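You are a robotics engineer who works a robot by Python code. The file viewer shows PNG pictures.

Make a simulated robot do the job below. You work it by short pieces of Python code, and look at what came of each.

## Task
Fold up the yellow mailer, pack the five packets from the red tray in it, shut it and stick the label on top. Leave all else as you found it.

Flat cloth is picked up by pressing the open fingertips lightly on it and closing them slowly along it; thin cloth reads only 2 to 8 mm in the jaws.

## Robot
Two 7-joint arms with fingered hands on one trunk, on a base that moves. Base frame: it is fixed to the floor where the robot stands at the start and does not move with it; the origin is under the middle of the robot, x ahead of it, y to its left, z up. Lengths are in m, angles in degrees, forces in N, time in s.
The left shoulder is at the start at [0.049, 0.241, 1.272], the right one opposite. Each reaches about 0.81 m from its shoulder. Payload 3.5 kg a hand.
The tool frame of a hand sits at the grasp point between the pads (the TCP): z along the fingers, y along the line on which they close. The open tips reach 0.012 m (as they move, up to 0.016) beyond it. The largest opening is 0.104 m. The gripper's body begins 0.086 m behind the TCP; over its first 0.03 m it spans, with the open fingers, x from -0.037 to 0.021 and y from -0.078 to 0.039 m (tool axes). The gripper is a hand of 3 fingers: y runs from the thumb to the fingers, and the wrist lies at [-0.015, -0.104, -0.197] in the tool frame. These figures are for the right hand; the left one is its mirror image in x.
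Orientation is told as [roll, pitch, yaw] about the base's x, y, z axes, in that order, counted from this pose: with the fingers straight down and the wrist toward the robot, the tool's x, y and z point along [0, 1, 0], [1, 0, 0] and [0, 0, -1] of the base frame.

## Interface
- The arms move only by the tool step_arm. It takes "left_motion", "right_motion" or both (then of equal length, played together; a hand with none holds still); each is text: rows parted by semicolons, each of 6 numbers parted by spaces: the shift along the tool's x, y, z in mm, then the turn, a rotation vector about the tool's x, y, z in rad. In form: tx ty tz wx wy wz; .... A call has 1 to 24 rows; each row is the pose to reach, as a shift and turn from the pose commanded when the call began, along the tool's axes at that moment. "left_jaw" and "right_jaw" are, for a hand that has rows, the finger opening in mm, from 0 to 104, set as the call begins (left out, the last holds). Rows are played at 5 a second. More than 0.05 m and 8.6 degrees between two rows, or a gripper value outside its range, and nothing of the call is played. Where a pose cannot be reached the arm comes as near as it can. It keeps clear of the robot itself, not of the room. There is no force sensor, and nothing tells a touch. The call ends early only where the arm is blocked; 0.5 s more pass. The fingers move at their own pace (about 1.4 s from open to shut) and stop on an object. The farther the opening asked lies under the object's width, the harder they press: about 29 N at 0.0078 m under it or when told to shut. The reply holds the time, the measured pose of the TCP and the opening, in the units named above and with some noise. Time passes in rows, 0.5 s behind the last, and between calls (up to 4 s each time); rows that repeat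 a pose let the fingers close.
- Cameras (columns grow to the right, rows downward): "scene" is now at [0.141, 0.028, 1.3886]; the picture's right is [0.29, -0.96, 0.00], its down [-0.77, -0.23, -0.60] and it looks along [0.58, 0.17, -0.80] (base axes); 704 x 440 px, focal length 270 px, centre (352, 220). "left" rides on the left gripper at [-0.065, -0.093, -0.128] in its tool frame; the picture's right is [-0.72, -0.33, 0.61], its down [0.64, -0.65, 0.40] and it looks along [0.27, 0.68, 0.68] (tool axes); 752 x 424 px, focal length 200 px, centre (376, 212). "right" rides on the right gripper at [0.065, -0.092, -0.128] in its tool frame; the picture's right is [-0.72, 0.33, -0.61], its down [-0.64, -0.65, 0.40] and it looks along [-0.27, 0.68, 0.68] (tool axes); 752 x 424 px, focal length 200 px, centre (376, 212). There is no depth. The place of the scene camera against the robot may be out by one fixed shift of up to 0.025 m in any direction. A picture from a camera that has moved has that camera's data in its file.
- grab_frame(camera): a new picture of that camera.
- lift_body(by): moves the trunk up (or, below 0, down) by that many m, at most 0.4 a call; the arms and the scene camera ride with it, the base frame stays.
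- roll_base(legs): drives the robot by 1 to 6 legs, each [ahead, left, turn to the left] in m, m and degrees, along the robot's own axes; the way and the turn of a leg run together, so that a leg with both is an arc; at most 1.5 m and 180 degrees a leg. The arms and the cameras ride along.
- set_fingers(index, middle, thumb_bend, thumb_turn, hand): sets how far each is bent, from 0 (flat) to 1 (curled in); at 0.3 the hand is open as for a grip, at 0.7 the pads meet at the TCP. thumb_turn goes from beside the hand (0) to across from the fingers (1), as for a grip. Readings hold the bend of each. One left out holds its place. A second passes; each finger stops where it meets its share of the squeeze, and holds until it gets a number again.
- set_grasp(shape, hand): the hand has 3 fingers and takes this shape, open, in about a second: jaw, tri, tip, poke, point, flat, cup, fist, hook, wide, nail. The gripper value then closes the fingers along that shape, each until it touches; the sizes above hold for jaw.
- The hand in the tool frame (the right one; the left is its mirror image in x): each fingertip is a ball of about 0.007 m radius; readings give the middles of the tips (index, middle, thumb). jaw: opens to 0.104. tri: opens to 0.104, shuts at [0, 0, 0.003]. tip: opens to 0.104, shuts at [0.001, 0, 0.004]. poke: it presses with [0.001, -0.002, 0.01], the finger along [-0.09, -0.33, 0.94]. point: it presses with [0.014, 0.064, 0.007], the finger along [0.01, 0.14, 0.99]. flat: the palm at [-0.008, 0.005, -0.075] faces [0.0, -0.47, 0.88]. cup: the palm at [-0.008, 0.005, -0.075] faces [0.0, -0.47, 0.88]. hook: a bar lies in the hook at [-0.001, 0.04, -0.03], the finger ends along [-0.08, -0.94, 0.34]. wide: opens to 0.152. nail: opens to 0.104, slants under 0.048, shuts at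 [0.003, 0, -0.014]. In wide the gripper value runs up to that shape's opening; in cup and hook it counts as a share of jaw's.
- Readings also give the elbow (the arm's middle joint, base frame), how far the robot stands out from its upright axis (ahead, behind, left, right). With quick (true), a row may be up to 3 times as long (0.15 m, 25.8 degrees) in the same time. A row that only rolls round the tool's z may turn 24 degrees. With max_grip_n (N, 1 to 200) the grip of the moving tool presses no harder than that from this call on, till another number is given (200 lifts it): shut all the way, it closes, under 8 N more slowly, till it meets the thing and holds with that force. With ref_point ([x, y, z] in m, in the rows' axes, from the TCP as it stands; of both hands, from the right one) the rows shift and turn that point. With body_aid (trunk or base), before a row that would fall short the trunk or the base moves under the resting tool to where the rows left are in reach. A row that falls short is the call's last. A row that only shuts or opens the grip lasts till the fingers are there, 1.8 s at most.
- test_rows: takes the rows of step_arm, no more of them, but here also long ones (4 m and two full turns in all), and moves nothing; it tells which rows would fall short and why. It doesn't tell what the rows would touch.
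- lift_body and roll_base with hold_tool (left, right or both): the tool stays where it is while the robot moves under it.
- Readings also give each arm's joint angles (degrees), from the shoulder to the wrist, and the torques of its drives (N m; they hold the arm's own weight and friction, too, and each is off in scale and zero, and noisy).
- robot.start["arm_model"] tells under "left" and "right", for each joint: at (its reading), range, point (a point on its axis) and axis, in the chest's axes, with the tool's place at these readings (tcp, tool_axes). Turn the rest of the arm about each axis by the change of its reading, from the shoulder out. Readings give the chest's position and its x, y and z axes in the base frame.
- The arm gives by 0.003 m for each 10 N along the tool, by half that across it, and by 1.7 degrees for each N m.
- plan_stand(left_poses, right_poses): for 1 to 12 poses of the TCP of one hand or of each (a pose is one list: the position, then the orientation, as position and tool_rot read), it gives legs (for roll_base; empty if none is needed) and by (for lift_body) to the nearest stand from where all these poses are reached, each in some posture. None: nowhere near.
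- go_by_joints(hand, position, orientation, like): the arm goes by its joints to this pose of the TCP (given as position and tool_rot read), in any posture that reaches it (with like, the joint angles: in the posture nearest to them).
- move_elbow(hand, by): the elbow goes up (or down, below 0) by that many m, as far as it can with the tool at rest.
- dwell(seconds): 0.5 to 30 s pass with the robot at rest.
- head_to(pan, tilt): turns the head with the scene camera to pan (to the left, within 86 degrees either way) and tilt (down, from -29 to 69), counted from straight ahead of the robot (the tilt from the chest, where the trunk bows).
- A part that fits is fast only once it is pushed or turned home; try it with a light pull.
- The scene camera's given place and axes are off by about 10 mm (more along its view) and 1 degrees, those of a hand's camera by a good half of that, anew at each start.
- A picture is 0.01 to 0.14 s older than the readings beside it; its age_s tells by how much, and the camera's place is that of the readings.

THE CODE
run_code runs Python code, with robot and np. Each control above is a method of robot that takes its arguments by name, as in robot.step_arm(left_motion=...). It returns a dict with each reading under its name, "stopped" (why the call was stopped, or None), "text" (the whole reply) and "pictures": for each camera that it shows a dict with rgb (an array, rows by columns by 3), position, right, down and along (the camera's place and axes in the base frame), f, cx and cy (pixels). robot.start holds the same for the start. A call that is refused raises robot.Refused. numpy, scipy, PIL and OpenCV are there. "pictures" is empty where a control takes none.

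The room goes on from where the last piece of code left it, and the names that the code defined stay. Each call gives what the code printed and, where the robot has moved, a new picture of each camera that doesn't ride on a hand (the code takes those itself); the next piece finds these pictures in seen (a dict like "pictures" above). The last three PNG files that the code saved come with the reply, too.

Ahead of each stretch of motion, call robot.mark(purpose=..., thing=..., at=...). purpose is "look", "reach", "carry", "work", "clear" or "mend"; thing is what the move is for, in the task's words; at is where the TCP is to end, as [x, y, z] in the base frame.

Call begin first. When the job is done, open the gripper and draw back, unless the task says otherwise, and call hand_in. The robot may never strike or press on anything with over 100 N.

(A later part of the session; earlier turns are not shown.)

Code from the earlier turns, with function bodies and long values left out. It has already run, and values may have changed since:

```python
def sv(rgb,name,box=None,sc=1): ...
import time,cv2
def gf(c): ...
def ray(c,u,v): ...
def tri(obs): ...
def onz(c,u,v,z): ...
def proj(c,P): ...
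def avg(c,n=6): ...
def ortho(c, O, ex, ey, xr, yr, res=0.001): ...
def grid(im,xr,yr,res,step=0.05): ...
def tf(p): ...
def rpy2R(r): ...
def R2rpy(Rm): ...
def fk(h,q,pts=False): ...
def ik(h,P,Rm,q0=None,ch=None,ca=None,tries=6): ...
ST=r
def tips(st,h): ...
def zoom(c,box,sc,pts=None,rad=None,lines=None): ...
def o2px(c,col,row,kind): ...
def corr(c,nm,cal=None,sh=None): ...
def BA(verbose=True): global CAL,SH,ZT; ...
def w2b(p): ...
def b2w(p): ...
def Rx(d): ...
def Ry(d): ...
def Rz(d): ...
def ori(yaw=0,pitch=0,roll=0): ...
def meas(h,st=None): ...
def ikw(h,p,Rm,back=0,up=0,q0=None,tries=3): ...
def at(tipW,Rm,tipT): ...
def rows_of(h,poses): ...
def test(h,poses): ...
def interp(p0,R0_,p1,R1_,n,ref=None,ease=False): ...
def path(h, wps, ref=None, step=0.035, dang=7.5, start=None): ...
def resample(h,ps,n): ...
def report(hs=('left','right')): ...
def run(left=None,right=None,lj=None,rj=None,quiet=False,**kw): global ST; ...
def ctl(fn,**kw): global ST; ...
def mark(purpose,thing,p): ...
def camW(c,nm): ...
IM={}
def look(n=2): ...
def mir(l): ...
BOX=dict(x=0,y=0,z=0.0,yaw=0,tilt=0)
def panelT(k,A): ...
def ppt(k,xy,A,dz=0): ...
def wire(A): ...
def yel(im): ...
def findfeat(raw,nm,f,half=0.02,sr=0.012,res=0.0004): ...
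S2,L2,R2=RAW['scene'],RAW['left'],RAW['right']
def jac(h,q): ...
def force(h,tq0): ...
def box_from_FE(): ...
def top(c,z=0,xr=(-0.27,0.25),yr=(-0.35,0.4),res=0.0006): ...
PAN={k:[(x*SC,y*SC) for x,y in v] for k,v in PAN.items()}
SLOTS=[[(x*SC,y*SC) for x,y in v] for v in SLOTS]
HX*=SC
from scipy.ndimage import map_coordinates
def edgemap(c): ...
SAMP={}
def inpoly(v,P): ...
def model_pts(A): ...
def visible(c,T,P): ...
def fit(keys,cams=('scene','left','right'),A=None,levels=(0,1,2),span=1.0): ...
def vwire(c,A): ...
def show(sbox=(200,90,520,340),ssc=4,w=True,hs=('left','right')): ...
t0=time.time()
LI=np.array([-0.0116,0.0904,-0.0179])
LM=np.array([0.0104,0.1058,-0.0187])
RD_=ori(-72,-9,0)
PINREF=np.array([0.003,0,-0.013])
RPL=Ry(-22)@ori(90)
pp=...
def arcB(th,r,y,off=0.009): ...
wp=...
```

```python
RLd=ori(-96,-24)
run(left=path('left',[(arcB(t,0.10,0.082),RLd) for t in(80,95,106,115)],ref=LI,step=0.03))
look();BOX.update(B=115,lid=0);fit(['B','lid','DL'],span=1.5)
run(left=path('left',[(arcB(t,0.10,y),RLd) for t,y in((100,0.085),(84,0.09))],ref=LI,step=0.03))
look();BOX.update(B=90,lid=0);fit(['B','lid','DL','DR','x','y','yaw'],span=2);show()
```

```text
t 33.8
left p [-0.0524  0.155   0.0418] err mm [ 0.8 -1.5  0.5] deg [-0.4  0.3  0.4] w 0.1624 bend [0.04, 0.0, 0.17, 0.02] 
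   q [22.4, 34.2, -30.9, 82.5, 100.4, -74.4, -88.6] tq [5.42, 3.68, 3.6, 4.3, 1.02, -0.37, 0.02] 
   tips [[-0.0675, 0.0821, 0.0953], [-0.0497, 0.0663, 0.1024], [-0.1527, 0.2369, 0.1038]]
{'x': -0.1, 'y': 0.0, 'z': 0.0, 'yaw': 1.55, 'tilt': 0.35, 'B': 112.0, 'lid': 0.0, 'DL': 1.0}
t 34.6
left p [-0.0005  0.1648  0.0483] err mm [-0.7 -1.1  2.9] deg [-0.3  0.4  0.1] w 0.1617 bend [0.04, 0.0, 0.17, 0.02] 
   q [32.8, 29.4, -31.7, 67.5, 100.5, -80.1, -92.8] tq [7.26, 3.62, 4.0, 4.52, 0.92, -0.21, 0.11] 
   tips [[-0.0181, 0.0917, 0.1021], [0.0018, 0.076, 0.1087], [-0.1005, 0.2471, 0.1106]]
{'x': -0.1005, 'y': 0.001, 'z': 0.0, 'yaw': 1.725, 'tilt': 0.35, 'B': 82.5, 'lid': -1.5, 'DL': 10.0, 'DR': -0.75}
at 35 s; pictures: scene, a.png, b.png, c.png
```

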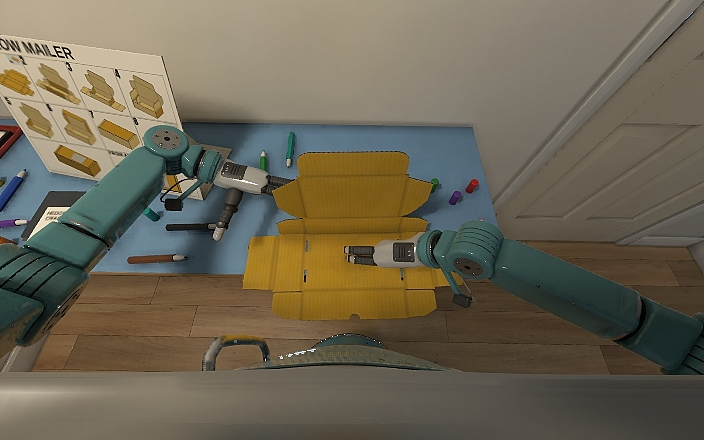

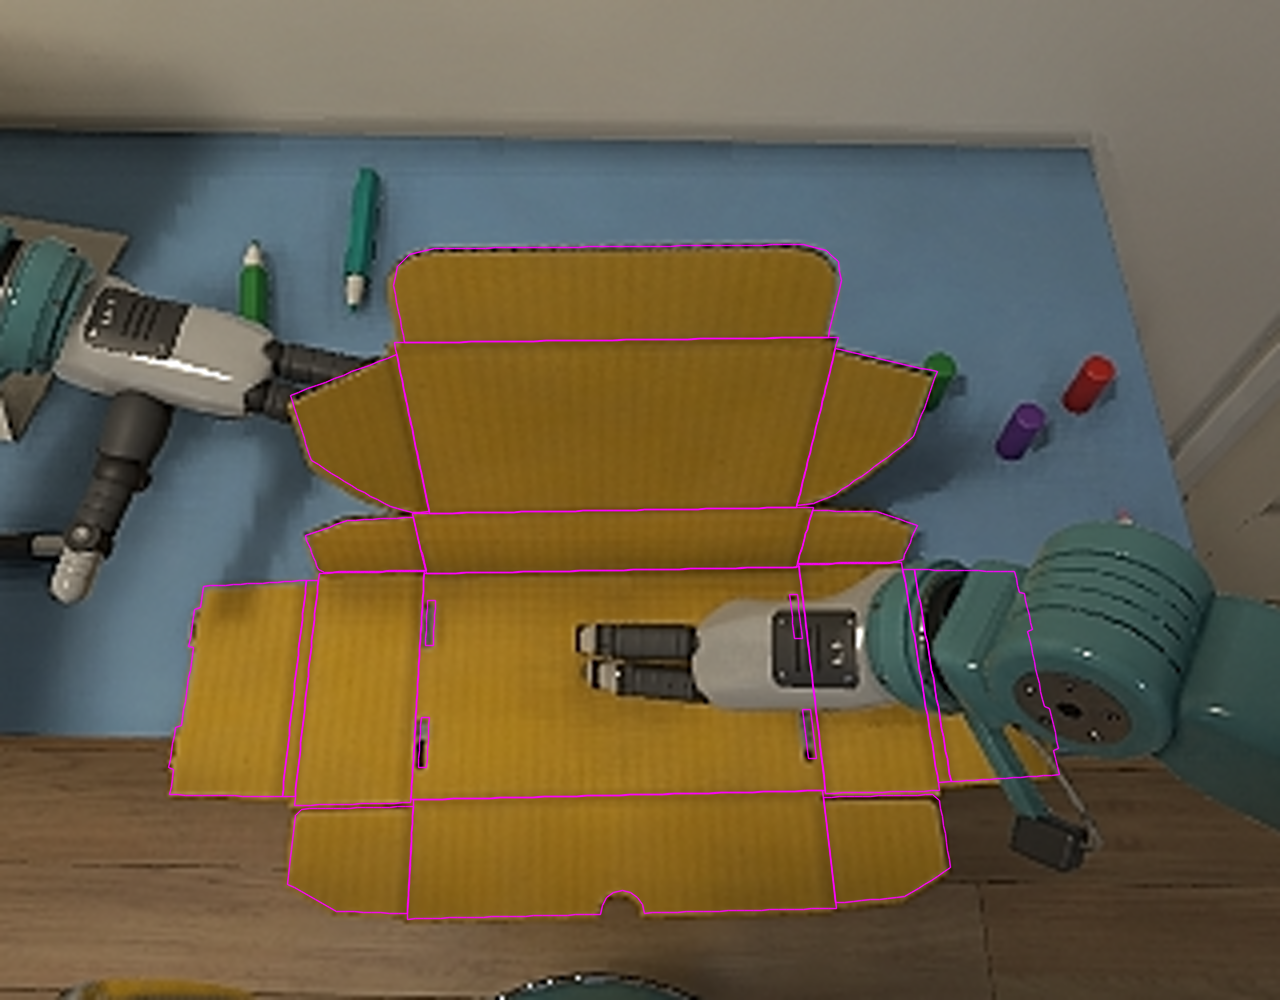

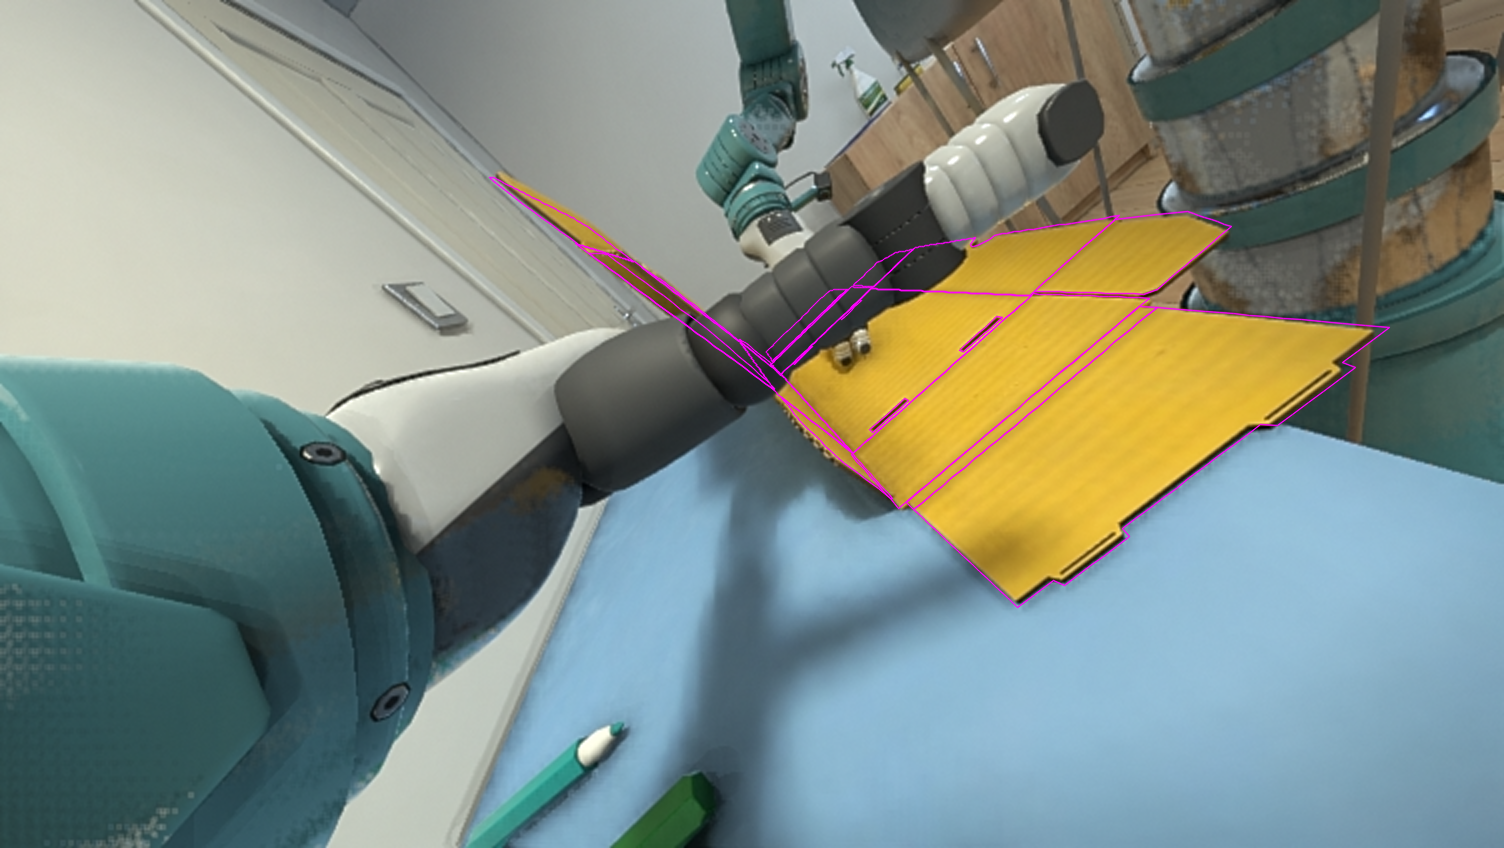

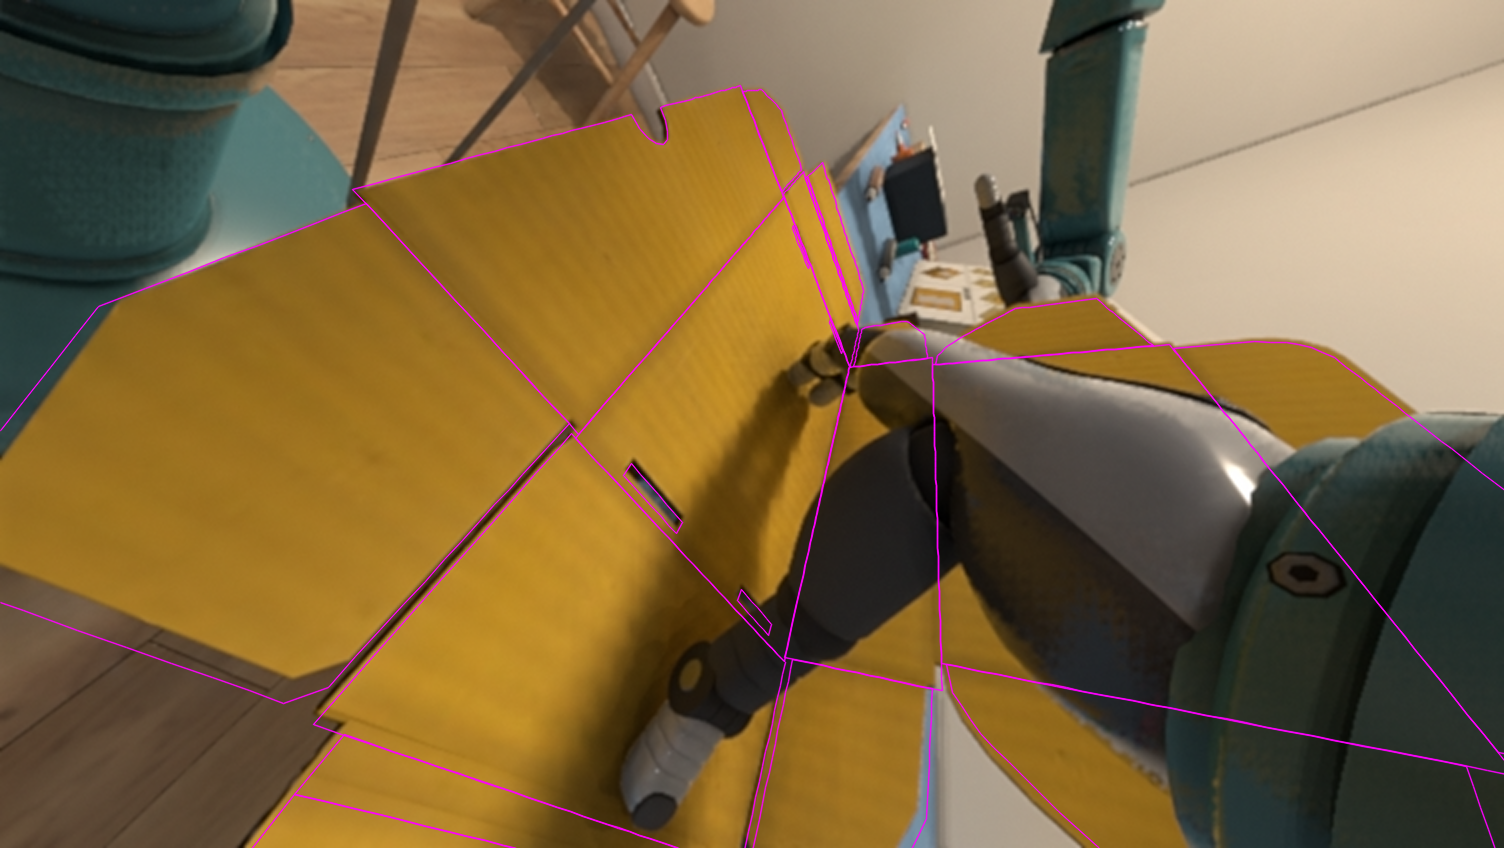

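```python
run(left=path('left',[(arcB(t,0.10,y),R_) for t,y,R_ in((68,0.095,ori(-93,-23)),(52,0.10,ori(-88,-22)))],ref=LI,step=0.03))
look();BOX.update(B=70,lid=0);fit(['B','lid','DL','DR','x','y','yaw'],span=2);show()
```

```text
t 35.5
left p [0.0373 0.1836 0.0262] err mm [-0.5  1.2  3.4] deg [-0.1  0.5  0. ] w 0.1612 bend [0.04, 0.0, 0.17, 0.02] 
   q [35.9, 26.9, -30.6, 56.9, 98.4, -76.2, -95.2] tq [8.53, 2.76, 3.5, 4.16, 0.82, -0.03, 0.08] 
   tips [[0.0303, 0.1056, 0.0779], [0.0519, 0.0937, 0.0832], [-0.0727, 0.2489, 0.0914]]
{'x': -0.1005, 'y': 0.0005, 'z': 0.0, 'yaw': 1.55, 'tilt': 0.35, 'B': 52.0, 'lid': 0.0, 'DL': 13.0, 'DR': -0.75}
at 35 s; pictures: scene, a.png, b.png, c.png
```

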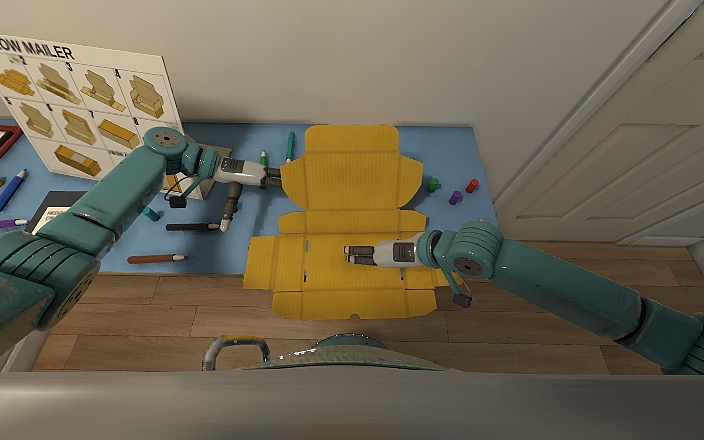

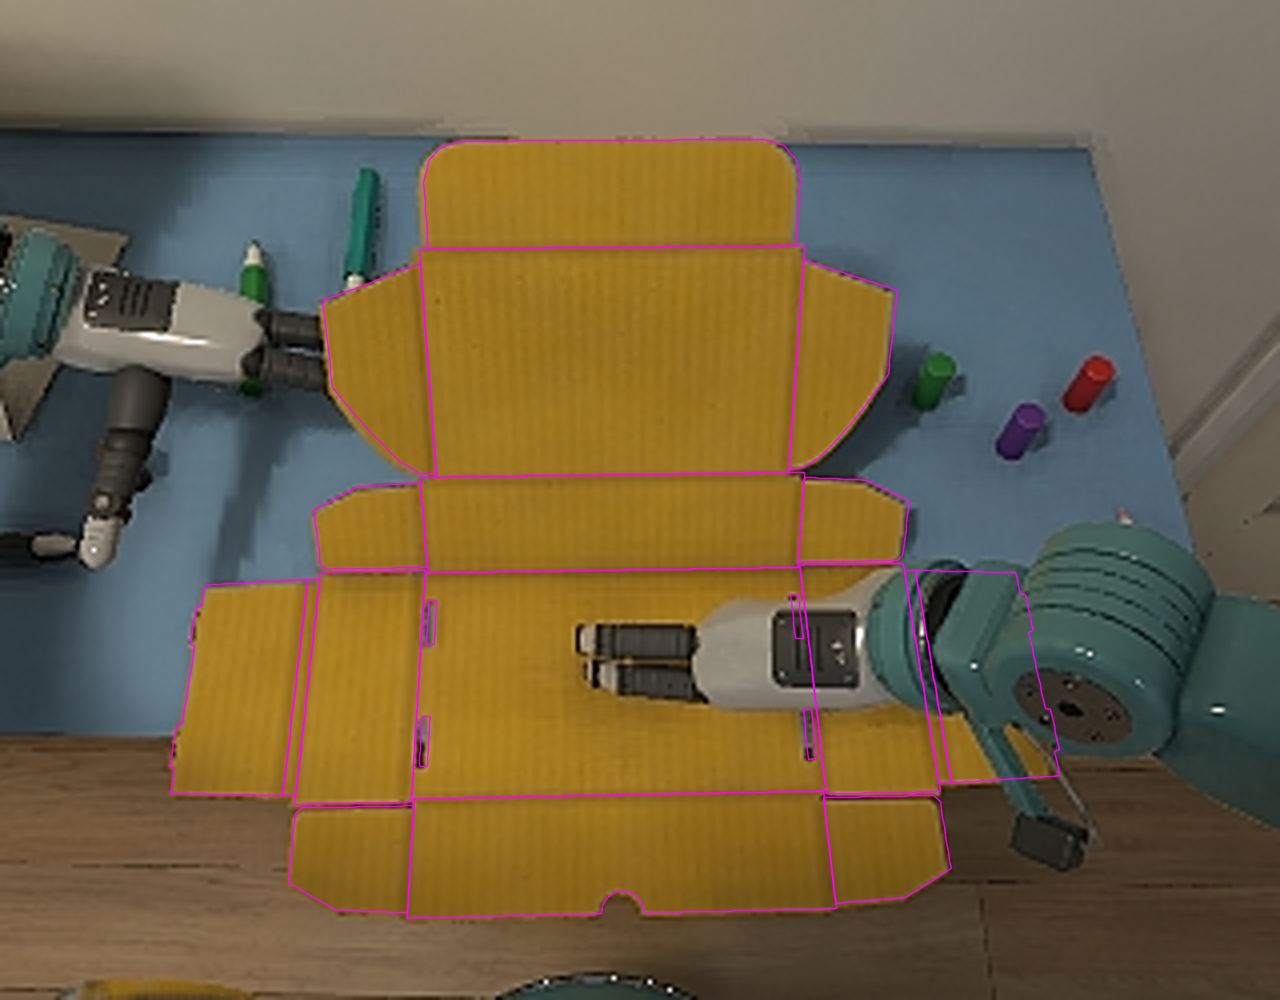

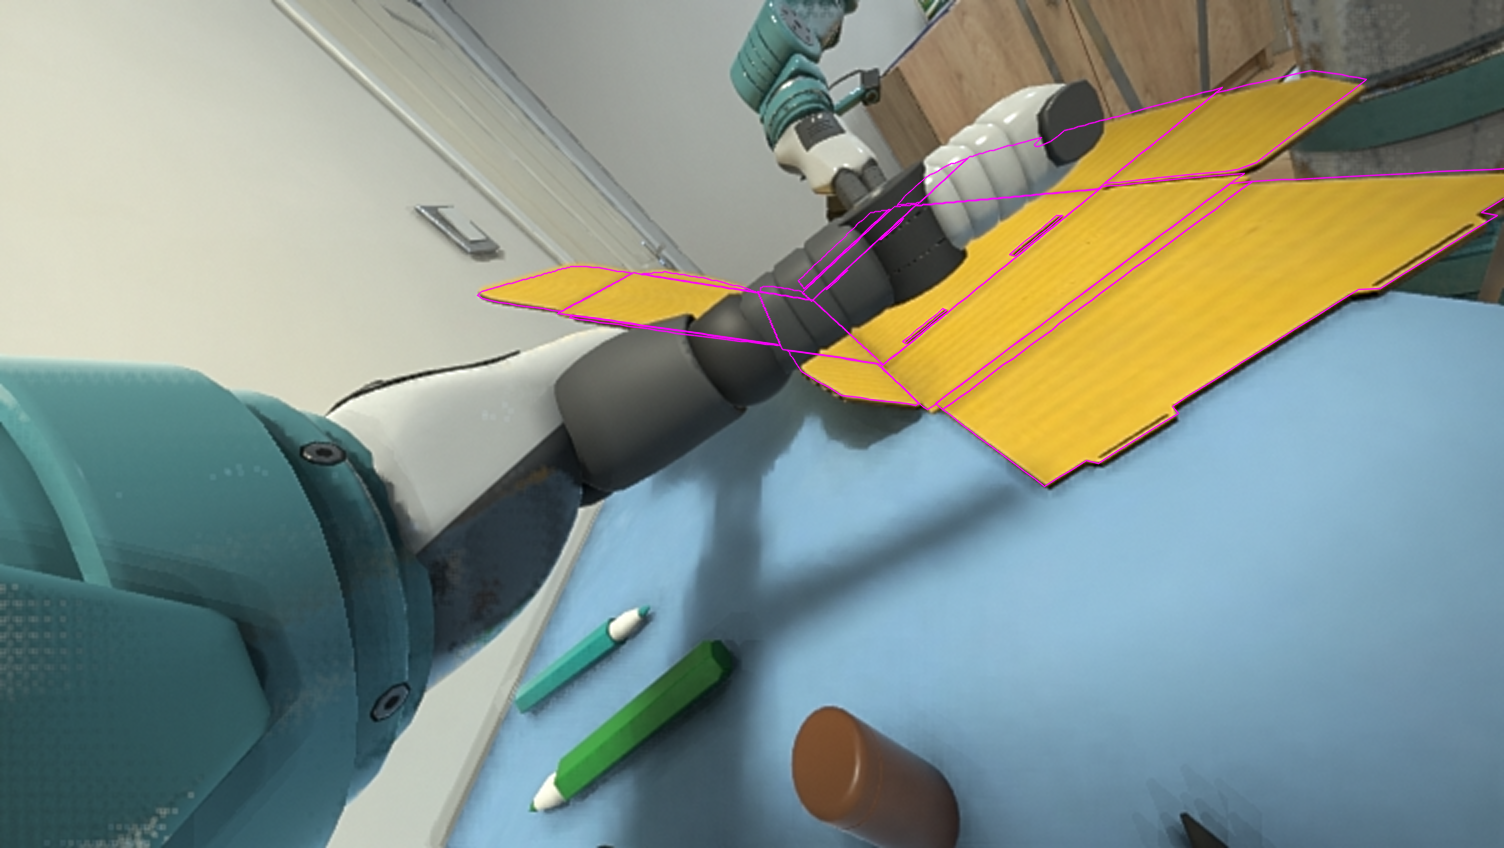

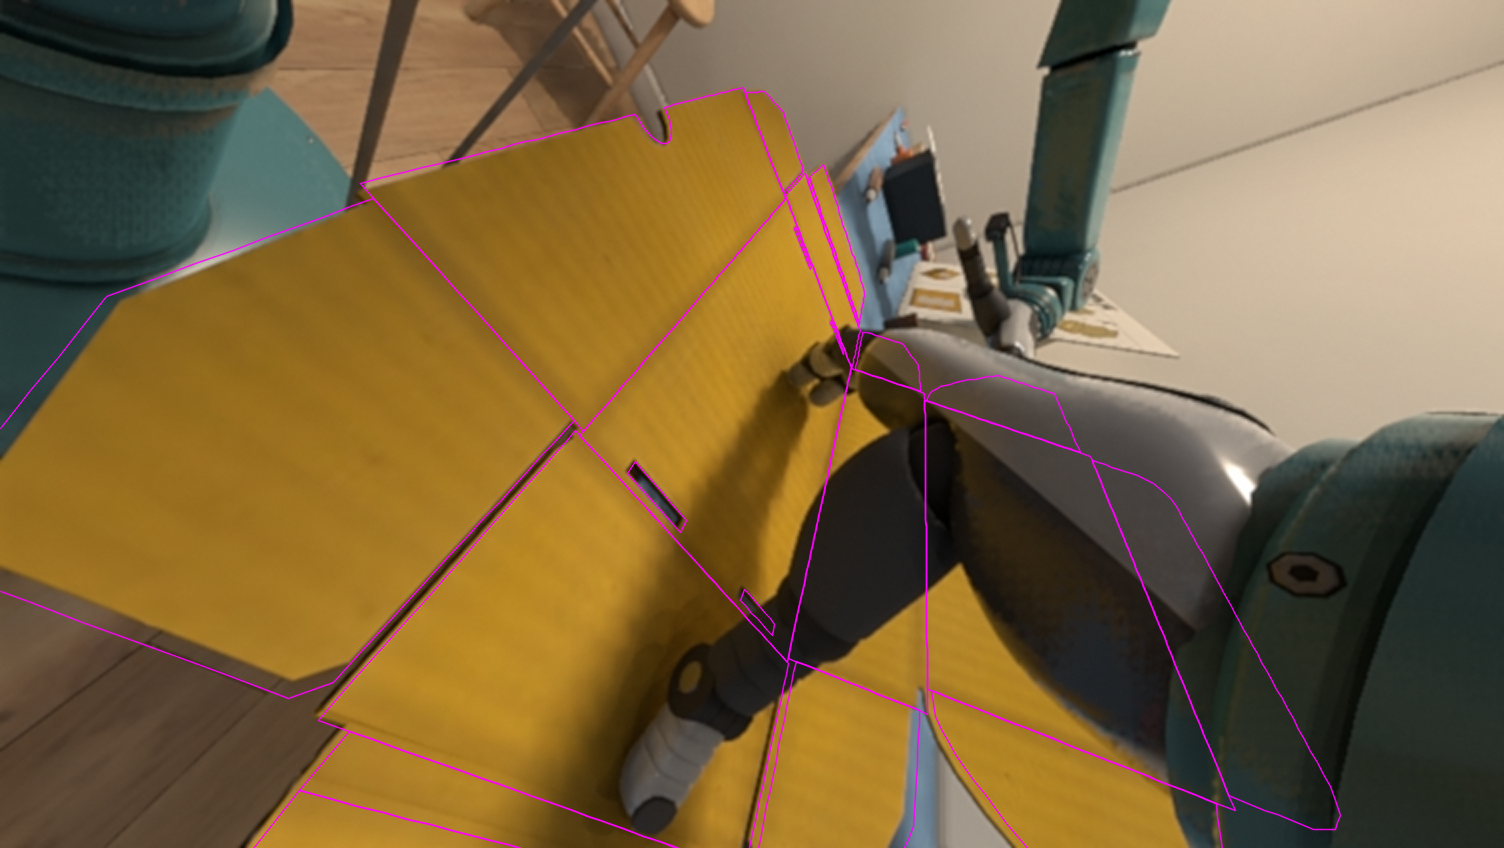

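```python
run(left=path('left',[(arcB(38,0.10,0.108),ori(-82,-18)),(arcB(22,0.098,0.118),ori(-76,-13))],ref=LI,step=0.03))
look();BOX.update(B=38,lid=0,DL=8);fit(['B','lid','DL','DR'],span=2);show()
```

```text
t 36.5
left p [ 0.0443  0.207  -0.0082] err mm [-0.9 -0.1  1.2] deg [-0.1  0.1 -0.1] w 0.1612 bend [0.04, 0.0, 0.17, 0.02] 
   q [31.8, 30.4, -33.4, 63.6, 91.6, -62.5, -83.6] tq [7.41, 3.94, 4.67, 4.5, 0.77, 0.04, 0.09] 
   tips [[0.0549, 0.1222, 0.0306], [0.0786, 0.1143, 0.034], [-0.0746, 0.2376, 0.0663]]
{'x': -0.1005, 'y': 0.0005, 'z': 0.0, 'yaw': 1.55, 'tilt': 0.35, 'B': 44.75, 'lid': 0.75, 'DL': 11.0, 'DR': -1.5}
at 36 s; pictures: scene, a.png, b.png, c.png
```

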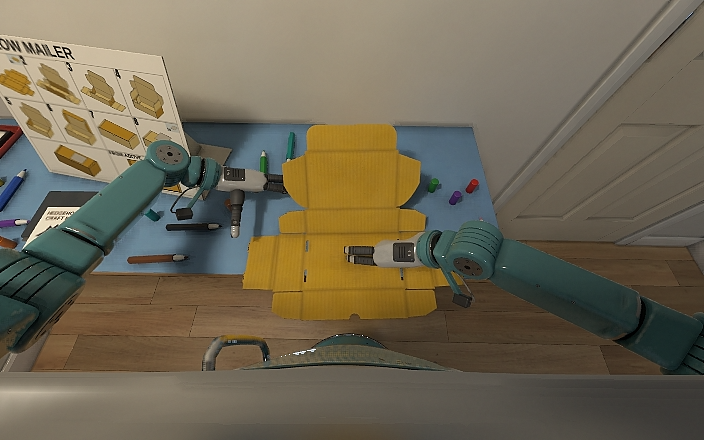

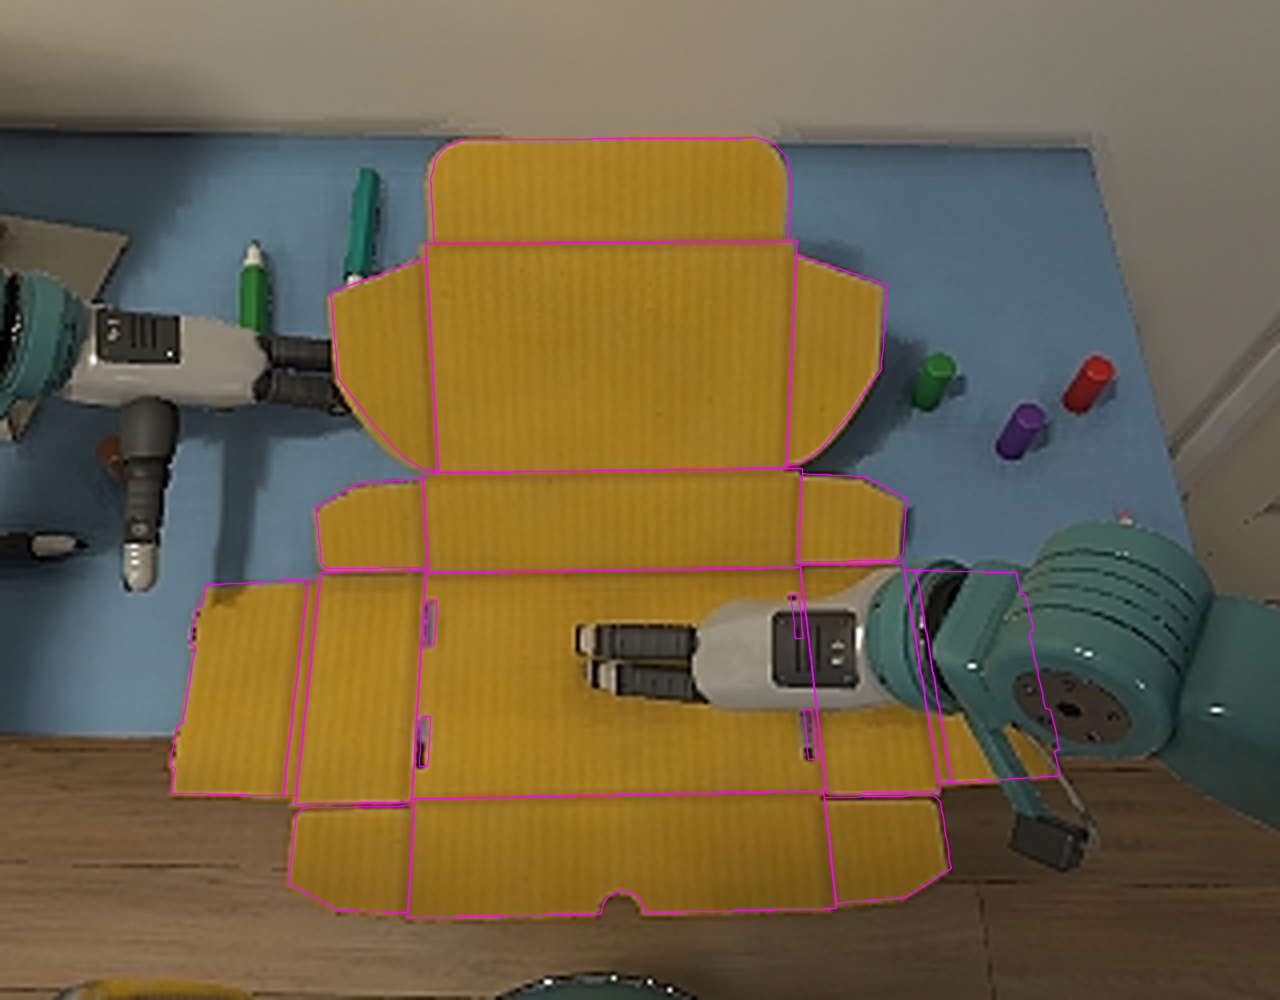

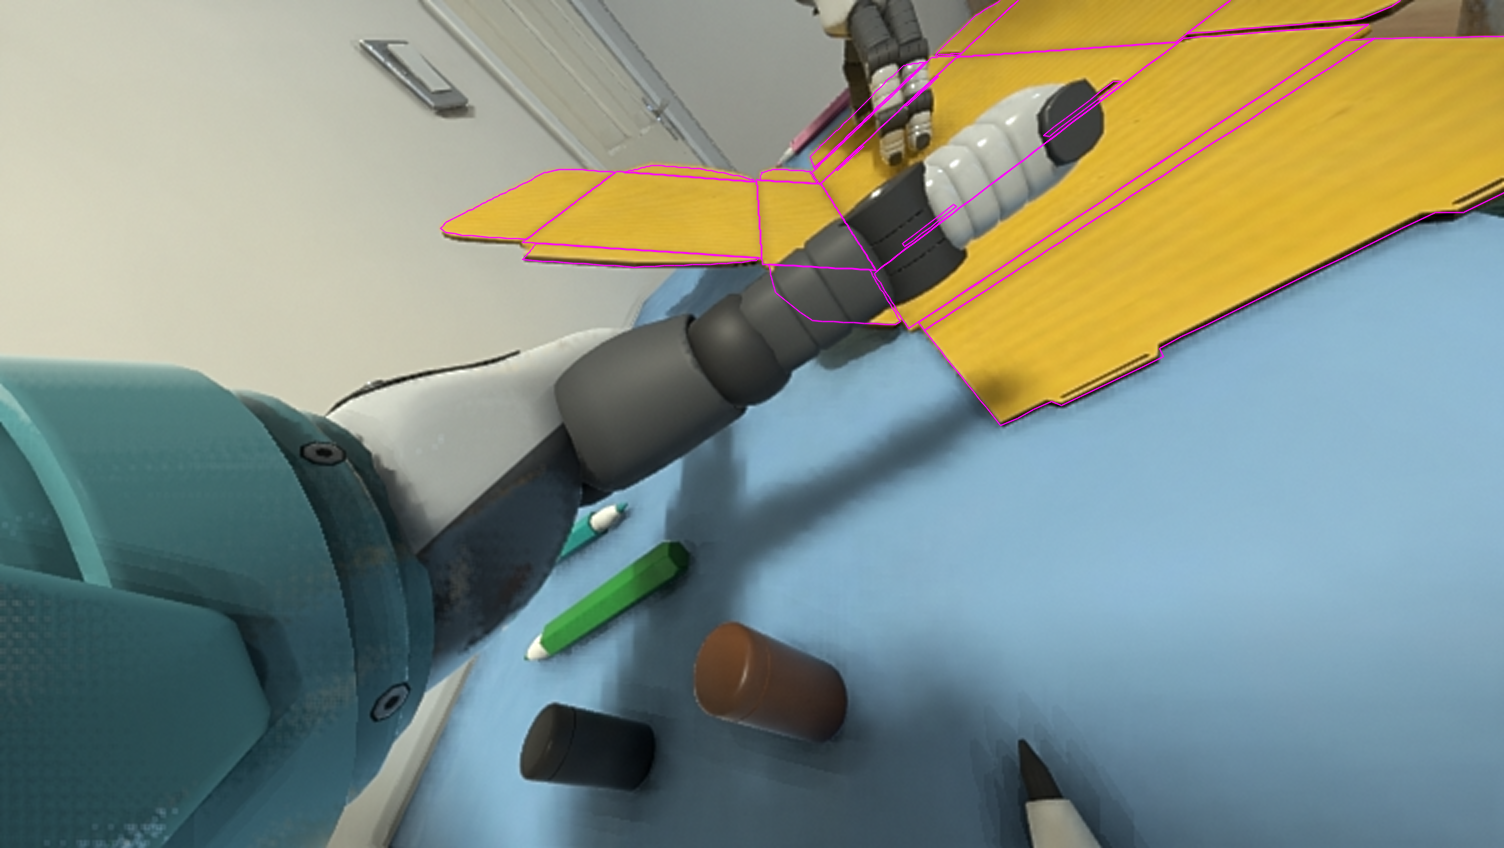

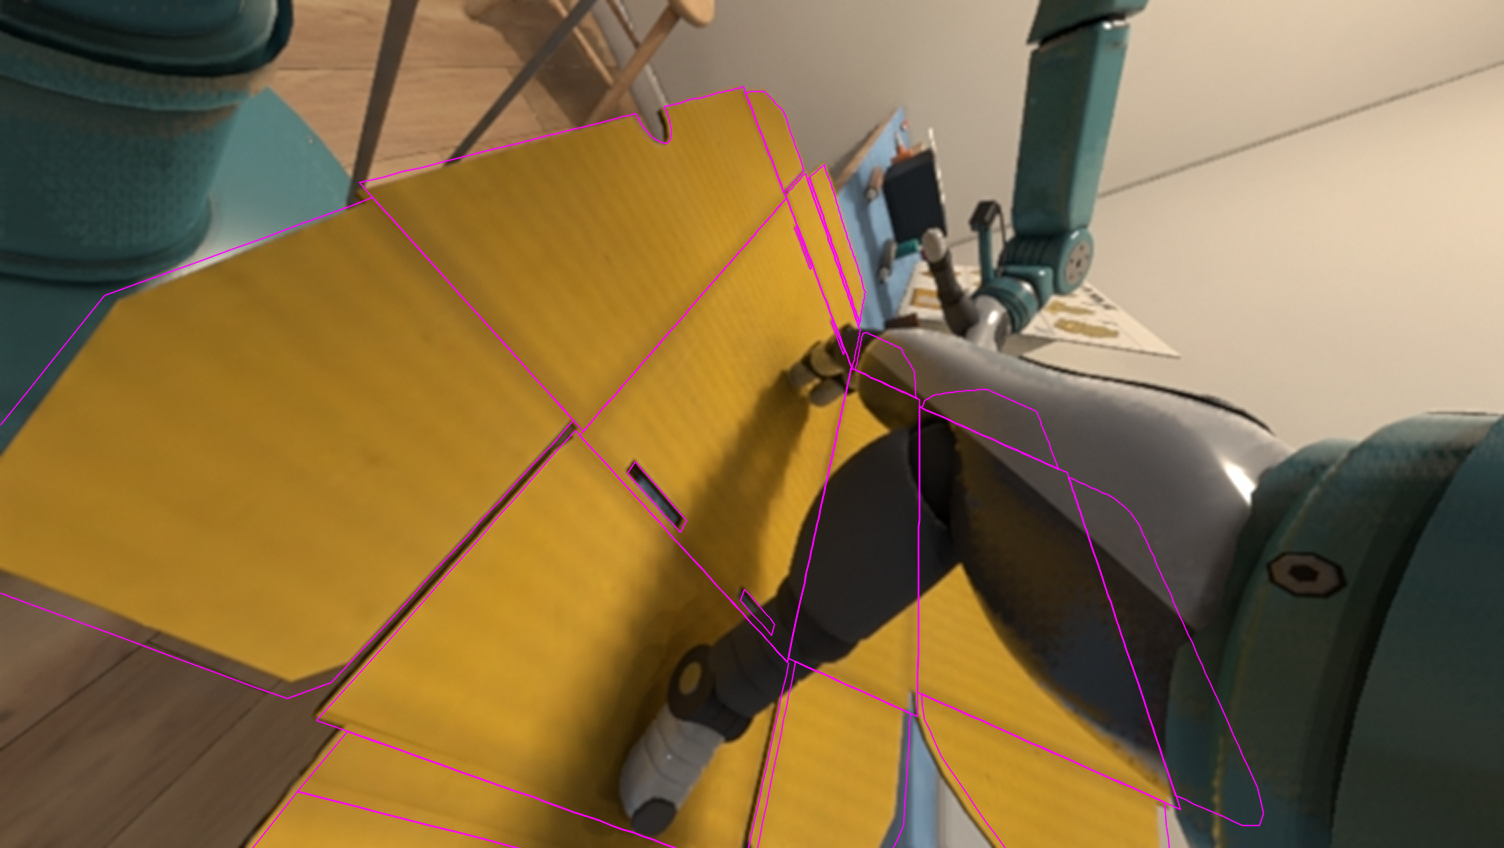

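```python
def plane(c,a_,b_):
    o,d1=ray(c,a_[0]/2,a_[1]/2);_,d2=ray(c,b_[0]/2,b_[1]/2);n=np.cross(d1,d2);n/=np.linalg.norm(n);return n,n@o
R2w=camW(R2,'right')
pl_=[plane(R2w,(428,455),(180,0)),plane(IM['right'],(353,200),(397,0))]
for z in(-0.4,-0.2,-0.1,0,0.1,0.2):
    A_=np.array([p[0][:2] for p in pl_]);b_=np.array([p[1]-p[0][2]*z for p in pl_]);print(z,np.linalg.solve(A_,b_))
print('robot centre',b2w([ST['robot x, y, heading'][0],ST['robot x, y, heading'][1],0]))
for lean in(45,60):
    Rm=Ry(-lean)@ori(90);p=at((-0.118,-0.09,0.003),Rm,PINREF)
    print(lean,'wrist',p+Rm@[-0.015,-0.104,-0.197],'cam',p+Rm@[0.065,-0.092,-0.128]);test('right',[(p,Rm)])
    for back in(0,0.08): e,q=ikw('right',p,Rm,back);print(back,round(e,1),q.round())
for back,up in((0.08,0),(0.08,-0.05),(0.1,-0.05)):
    for t,Rm in((45,ori(-80,-18)),(80,ori(-92,-22)),(150,ori(-92,-18))):
        e,q=ikw('left',at(arcB(t,0.09,0.085),Rm,LI),Rm,back,up);print(back,up,t,round(e,1),q.round())
```

```text
-0.4 [-0.2678  0.0588]
-0.2 [-0.279  0.018]
-0.1 [-0.2846 -0.0025]
0 [-0.2903 -0.0229]
0.1 [-0.2959 -0.0433]
0.2 [-0.3015 -0.0637]
robot centre [-0.4302  0.0107 -0.802 ]
45 wrist [-0.2354 -0.194   0.1458] cam [-0.2432 -0.182   0.0405]
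every row is in reach
right fingertips at the last pose, as now bent (base frame): [[0.521, 0.035, 0.803], [0.532, 0.039, 0.816], [0.573, -0.123, 0.809]]
0 0.0 [ -7.  38. -45. 116.   7. -25. -47.]
0.08 0.0 [ 11.  37. -52. 106.  19. -25. -48.]
60 wrist [-0.2683 -0.194   0.1106] cam [-0.2486 -0.182   0.0068]
every row is in reach
right fingertips at the last pose, as now bent (base frame): [[0.522, 0.035, 0.803], [0.529, 0.038, 0.818], [0.572, -0.123, 0.809]]
0 0.0 [-19.  29. -35. 110.   3.  -8. -66.]
0.08 0.0 [ -2.  30. -41. 102.   8. -11. -60.]
0.08 0 45 0.0 [ 49.  17. -33.  32.  94. -70. -99.]
0.08 0 80 0.0 [  50.   18.  -33.   33.   97.  -81. -105.]
0.08 0 150 0.0 [ 28.  32. -35.  73.  96. -70. -89.]
0.08 -0.05 45 0.0 [ 47.  23. -34.  51.  94. -71. -85.]
0.08 -0.05 80 0.0 [ 48.  23. -34.  51.  98. -82. -92.]
0.08 -0.05 150 0.0 [ 29.  36. -35.  84.  96. -71. -80.]
0.1 -0.05 45 0.0 [ 52.  19. -34.  39.  94. -72. -91.]
0.1 -0.05 80 0.0 [ 54.  19. -34.  39.  97. -84. -97.]
0.1 -0.05 150 0.0 [ 32.  33. -35.  78.  96. -73. -82.]
at 36 s; pictures: scene
```

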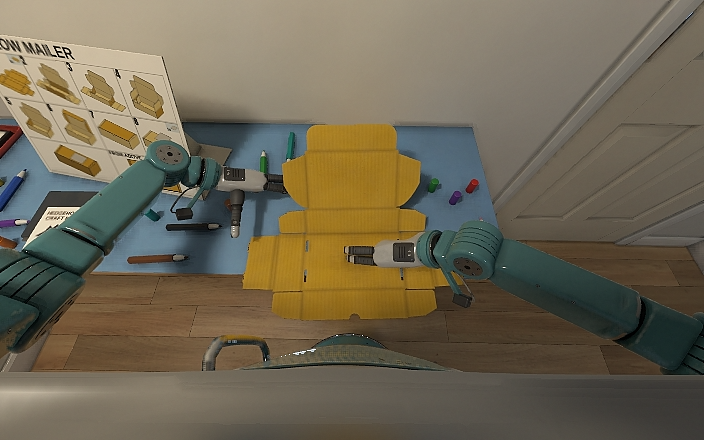

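```python
BOX['tilt']=0
RP2=Ry(-57)@ori(90)
mark('work','yellow mailer back wall',at(arcB(150,0.075,0.075),ori(-94,-20),LI))
pr=path('right',[((-0.101,-0.077,0.014),Ry(-29)@ori(90)),((-0.114,-0.088,0.014),RP2),((-0.114,-0.09,0.002),RP2,0.007)],ref=PINREF)
pl=path('left',[(arcB(38,0.085,0.09),ori(-84,-19))],ref=LI,step=0.01)
run(left=pl,right=pr)
look();sv(IM['left']['rgb'],'a.png',None,2);sv(IM['right']['rgb'],'b.png',None,2)
```

```text
t 38.4
left p [0.0365 0.1753 0.0005] err mm [-0.   0.8  1.6] deg [-0.4 -0.1 -0.1] w 0.1613 bend [0.04, 0.0, 0.17, 0.02] 
   q [33.5, 26.6, -32.7, 59.0, 96.2, -68.8, -92.6] tq [7.78, 3.37, 3.86, 4.28, 0.82, -0.05, 0.15] 
   tips [[0.0346, 0.0947, 0.0484], [0.057, 0.084, 0.0533], [-0.0781, 0.2299, 0.0678]]
right p [-0.1016 -0.09    0.0001] err mm [-0.1 -0.   2.7] deg [ 0.6 -0.4  0.1] w 0.1522 bend [0.14, 0.16, 0.0, 1.0] 
   q [-13.4, 33.9, -41.2, 111.4, -14.3, -11.8, -40.4] tq [0.01, 2.09, 0.43, 3.58, -0.03, -0.13, 0.05] 
   tips [[-0.1163, -0.0069, 0.006], [-0.108, -0.0077, 0.018], [-0.1139, -0.175, 0.0067]]
at 38 s; pictures: scene, a.png, b.png
```

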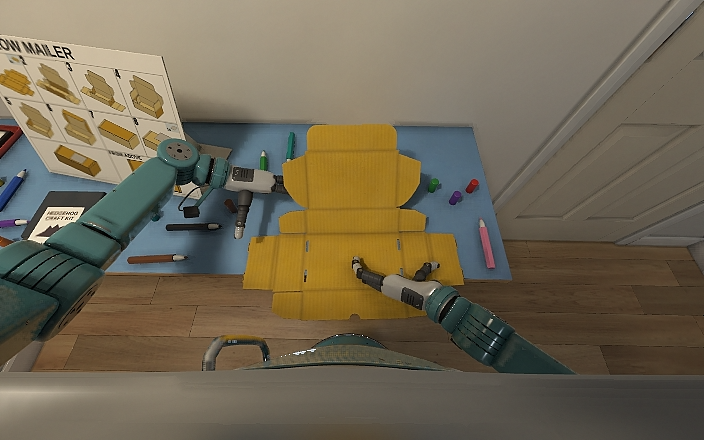

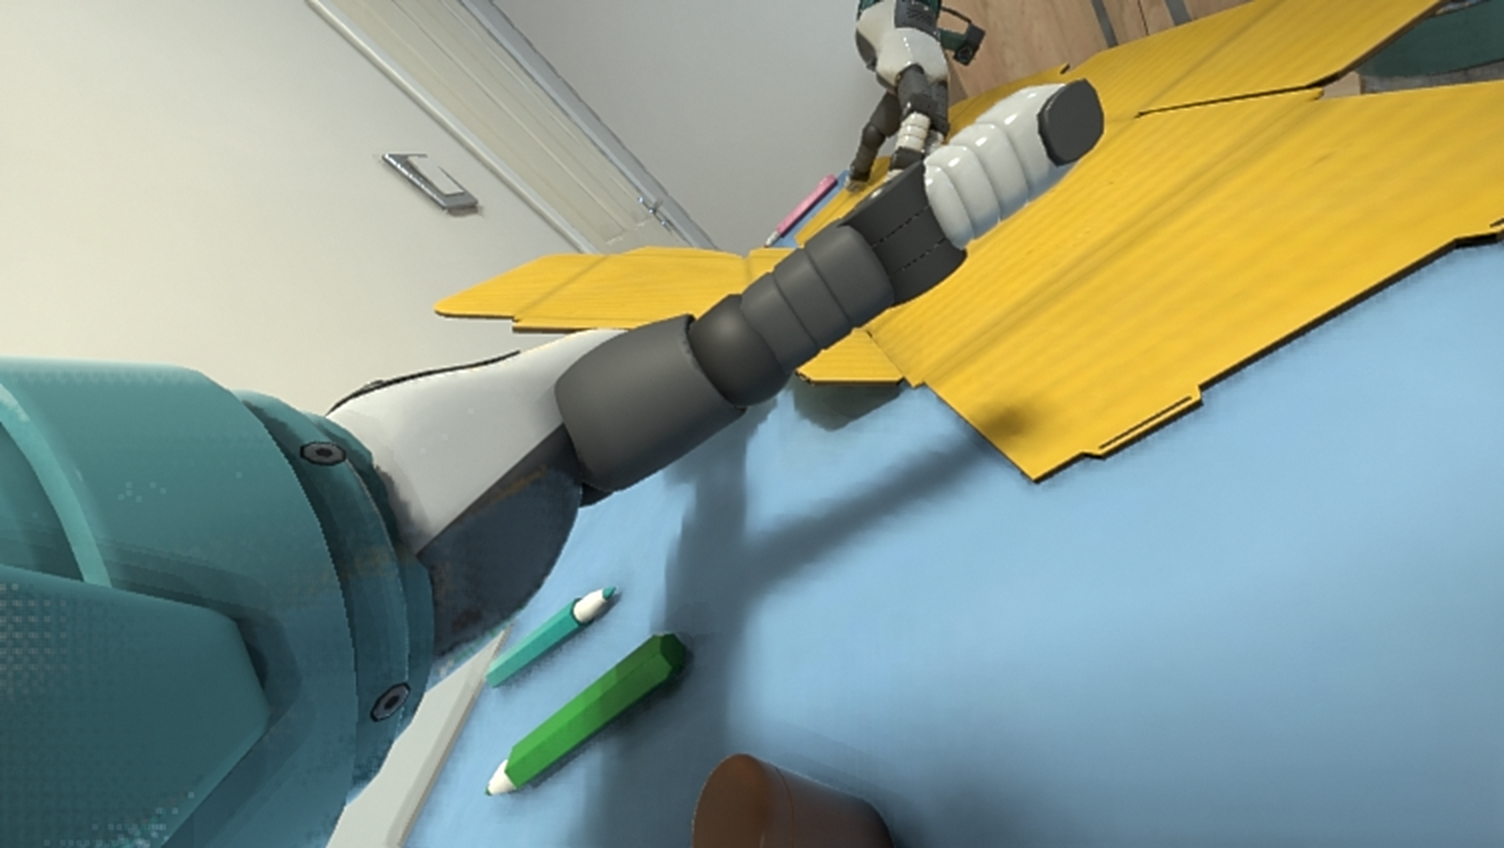

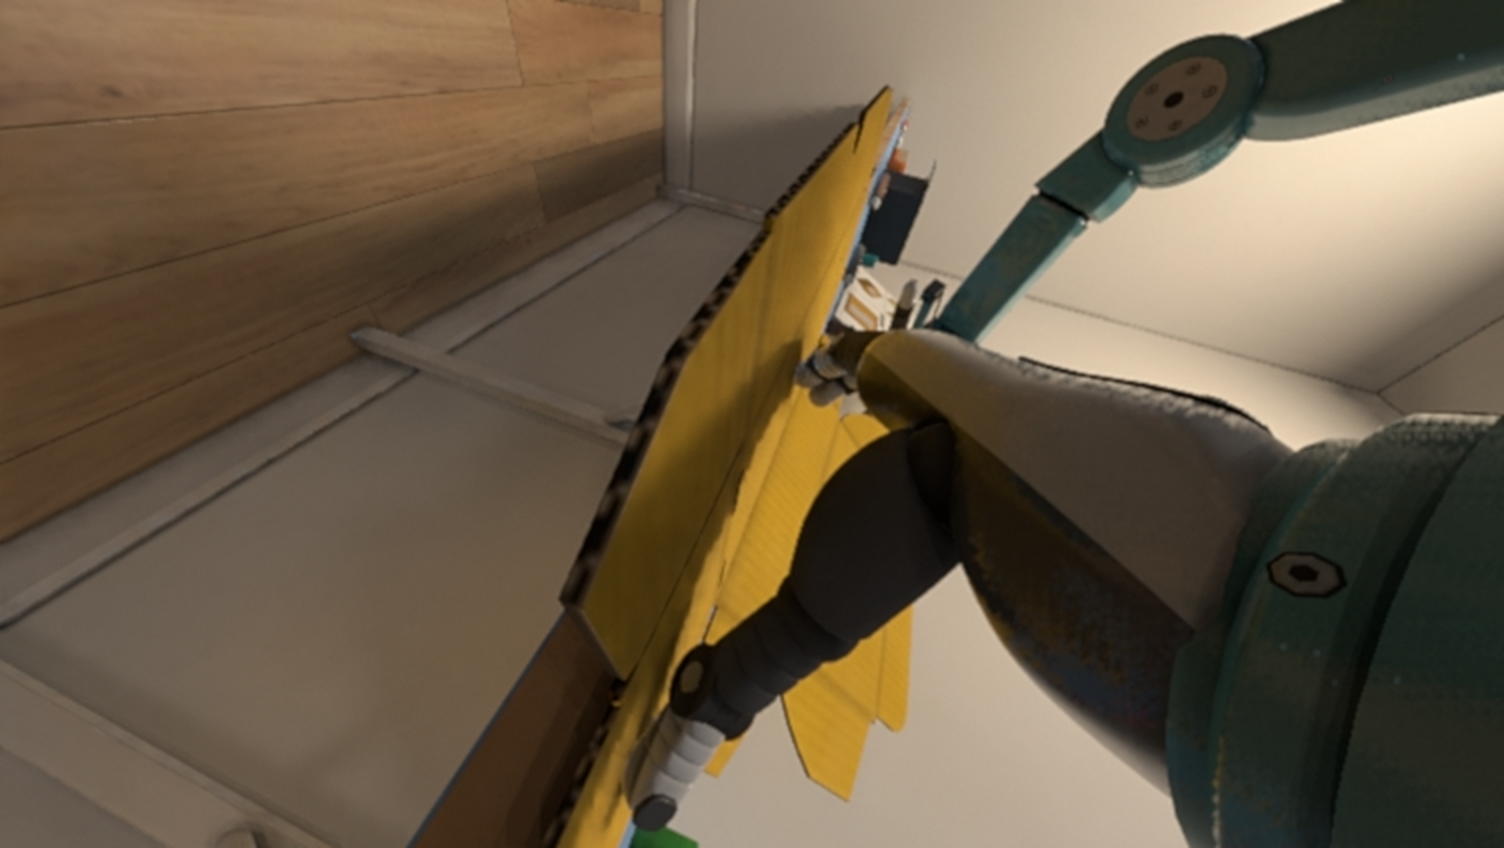

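```python
RLd=ori(-94,-21)
run(right=path('right',[((-0.114,-0.09,0.001),RP2)],ref=PINREF),quiet=True)
wp=[(arcB(55,0.08,0.08),ori(-90,-21))]+[(arcB(t,0.075,0.073,0.008),RLd) for t in(72,90,105,118,130,141,150)]
run(left=path('left',wp,ref=LI,step=0.03));report(['right'])
look();BOX.update(B=148,lid=0);fit(['B','lid','x','y','yaw'],span=1.5);show()
```

```text
t 41.1
left p [-0.0811  0.1516 -0.0016] err mm [1.5 1.1 3.1] deg [-0.9  0.4  0.6] w 0.1641 bend [0.01, 0.0, 0.17, 0.02] 
   q [16.8, 34.8, -33.2, 83.7, 97.7, -67.4, -90.7] tq [2.98, 2.89, 1.24, 3.4, 0.01, -0.6, -0.12] 
   tips [[-0.0936, 0.0723, 0.0531], [-0.0752, 0.0605, 0.0551], [-0.1845, 0.2269, 0.0636]]
right p [-0.0993 -0.0884  0.002 ] err mm [2.2 1.6 5.6] deg [ 1.4 -0.4  0.1] w 0.1515 bend [0.14, 0.16, 0.0, 1.0] 
   q [-13.2, 34.1, -41.1, 111.4, -13.8, -11.1, -40.1] tq [-0.58, 3.21, -0.94, 1.54, 0.04, -0.82, -0.08] 
   tips [[-0.1143, -0.0052, 0.0066], [-0.1057, -0.0064, 0.0211], [-0.1127, -0.1721, 0.0084]]
{'x': -0.1015, 'y': 0.0005, 'z': 0.0, 'yaw': 1.725, 'tilt': 0.0, 'B': 142.0, 'lid': 0.0, 'DL': 11.0, 'DR': -1.5}
at 41 s; pictures: scene, a.png, b.png, c.png
```

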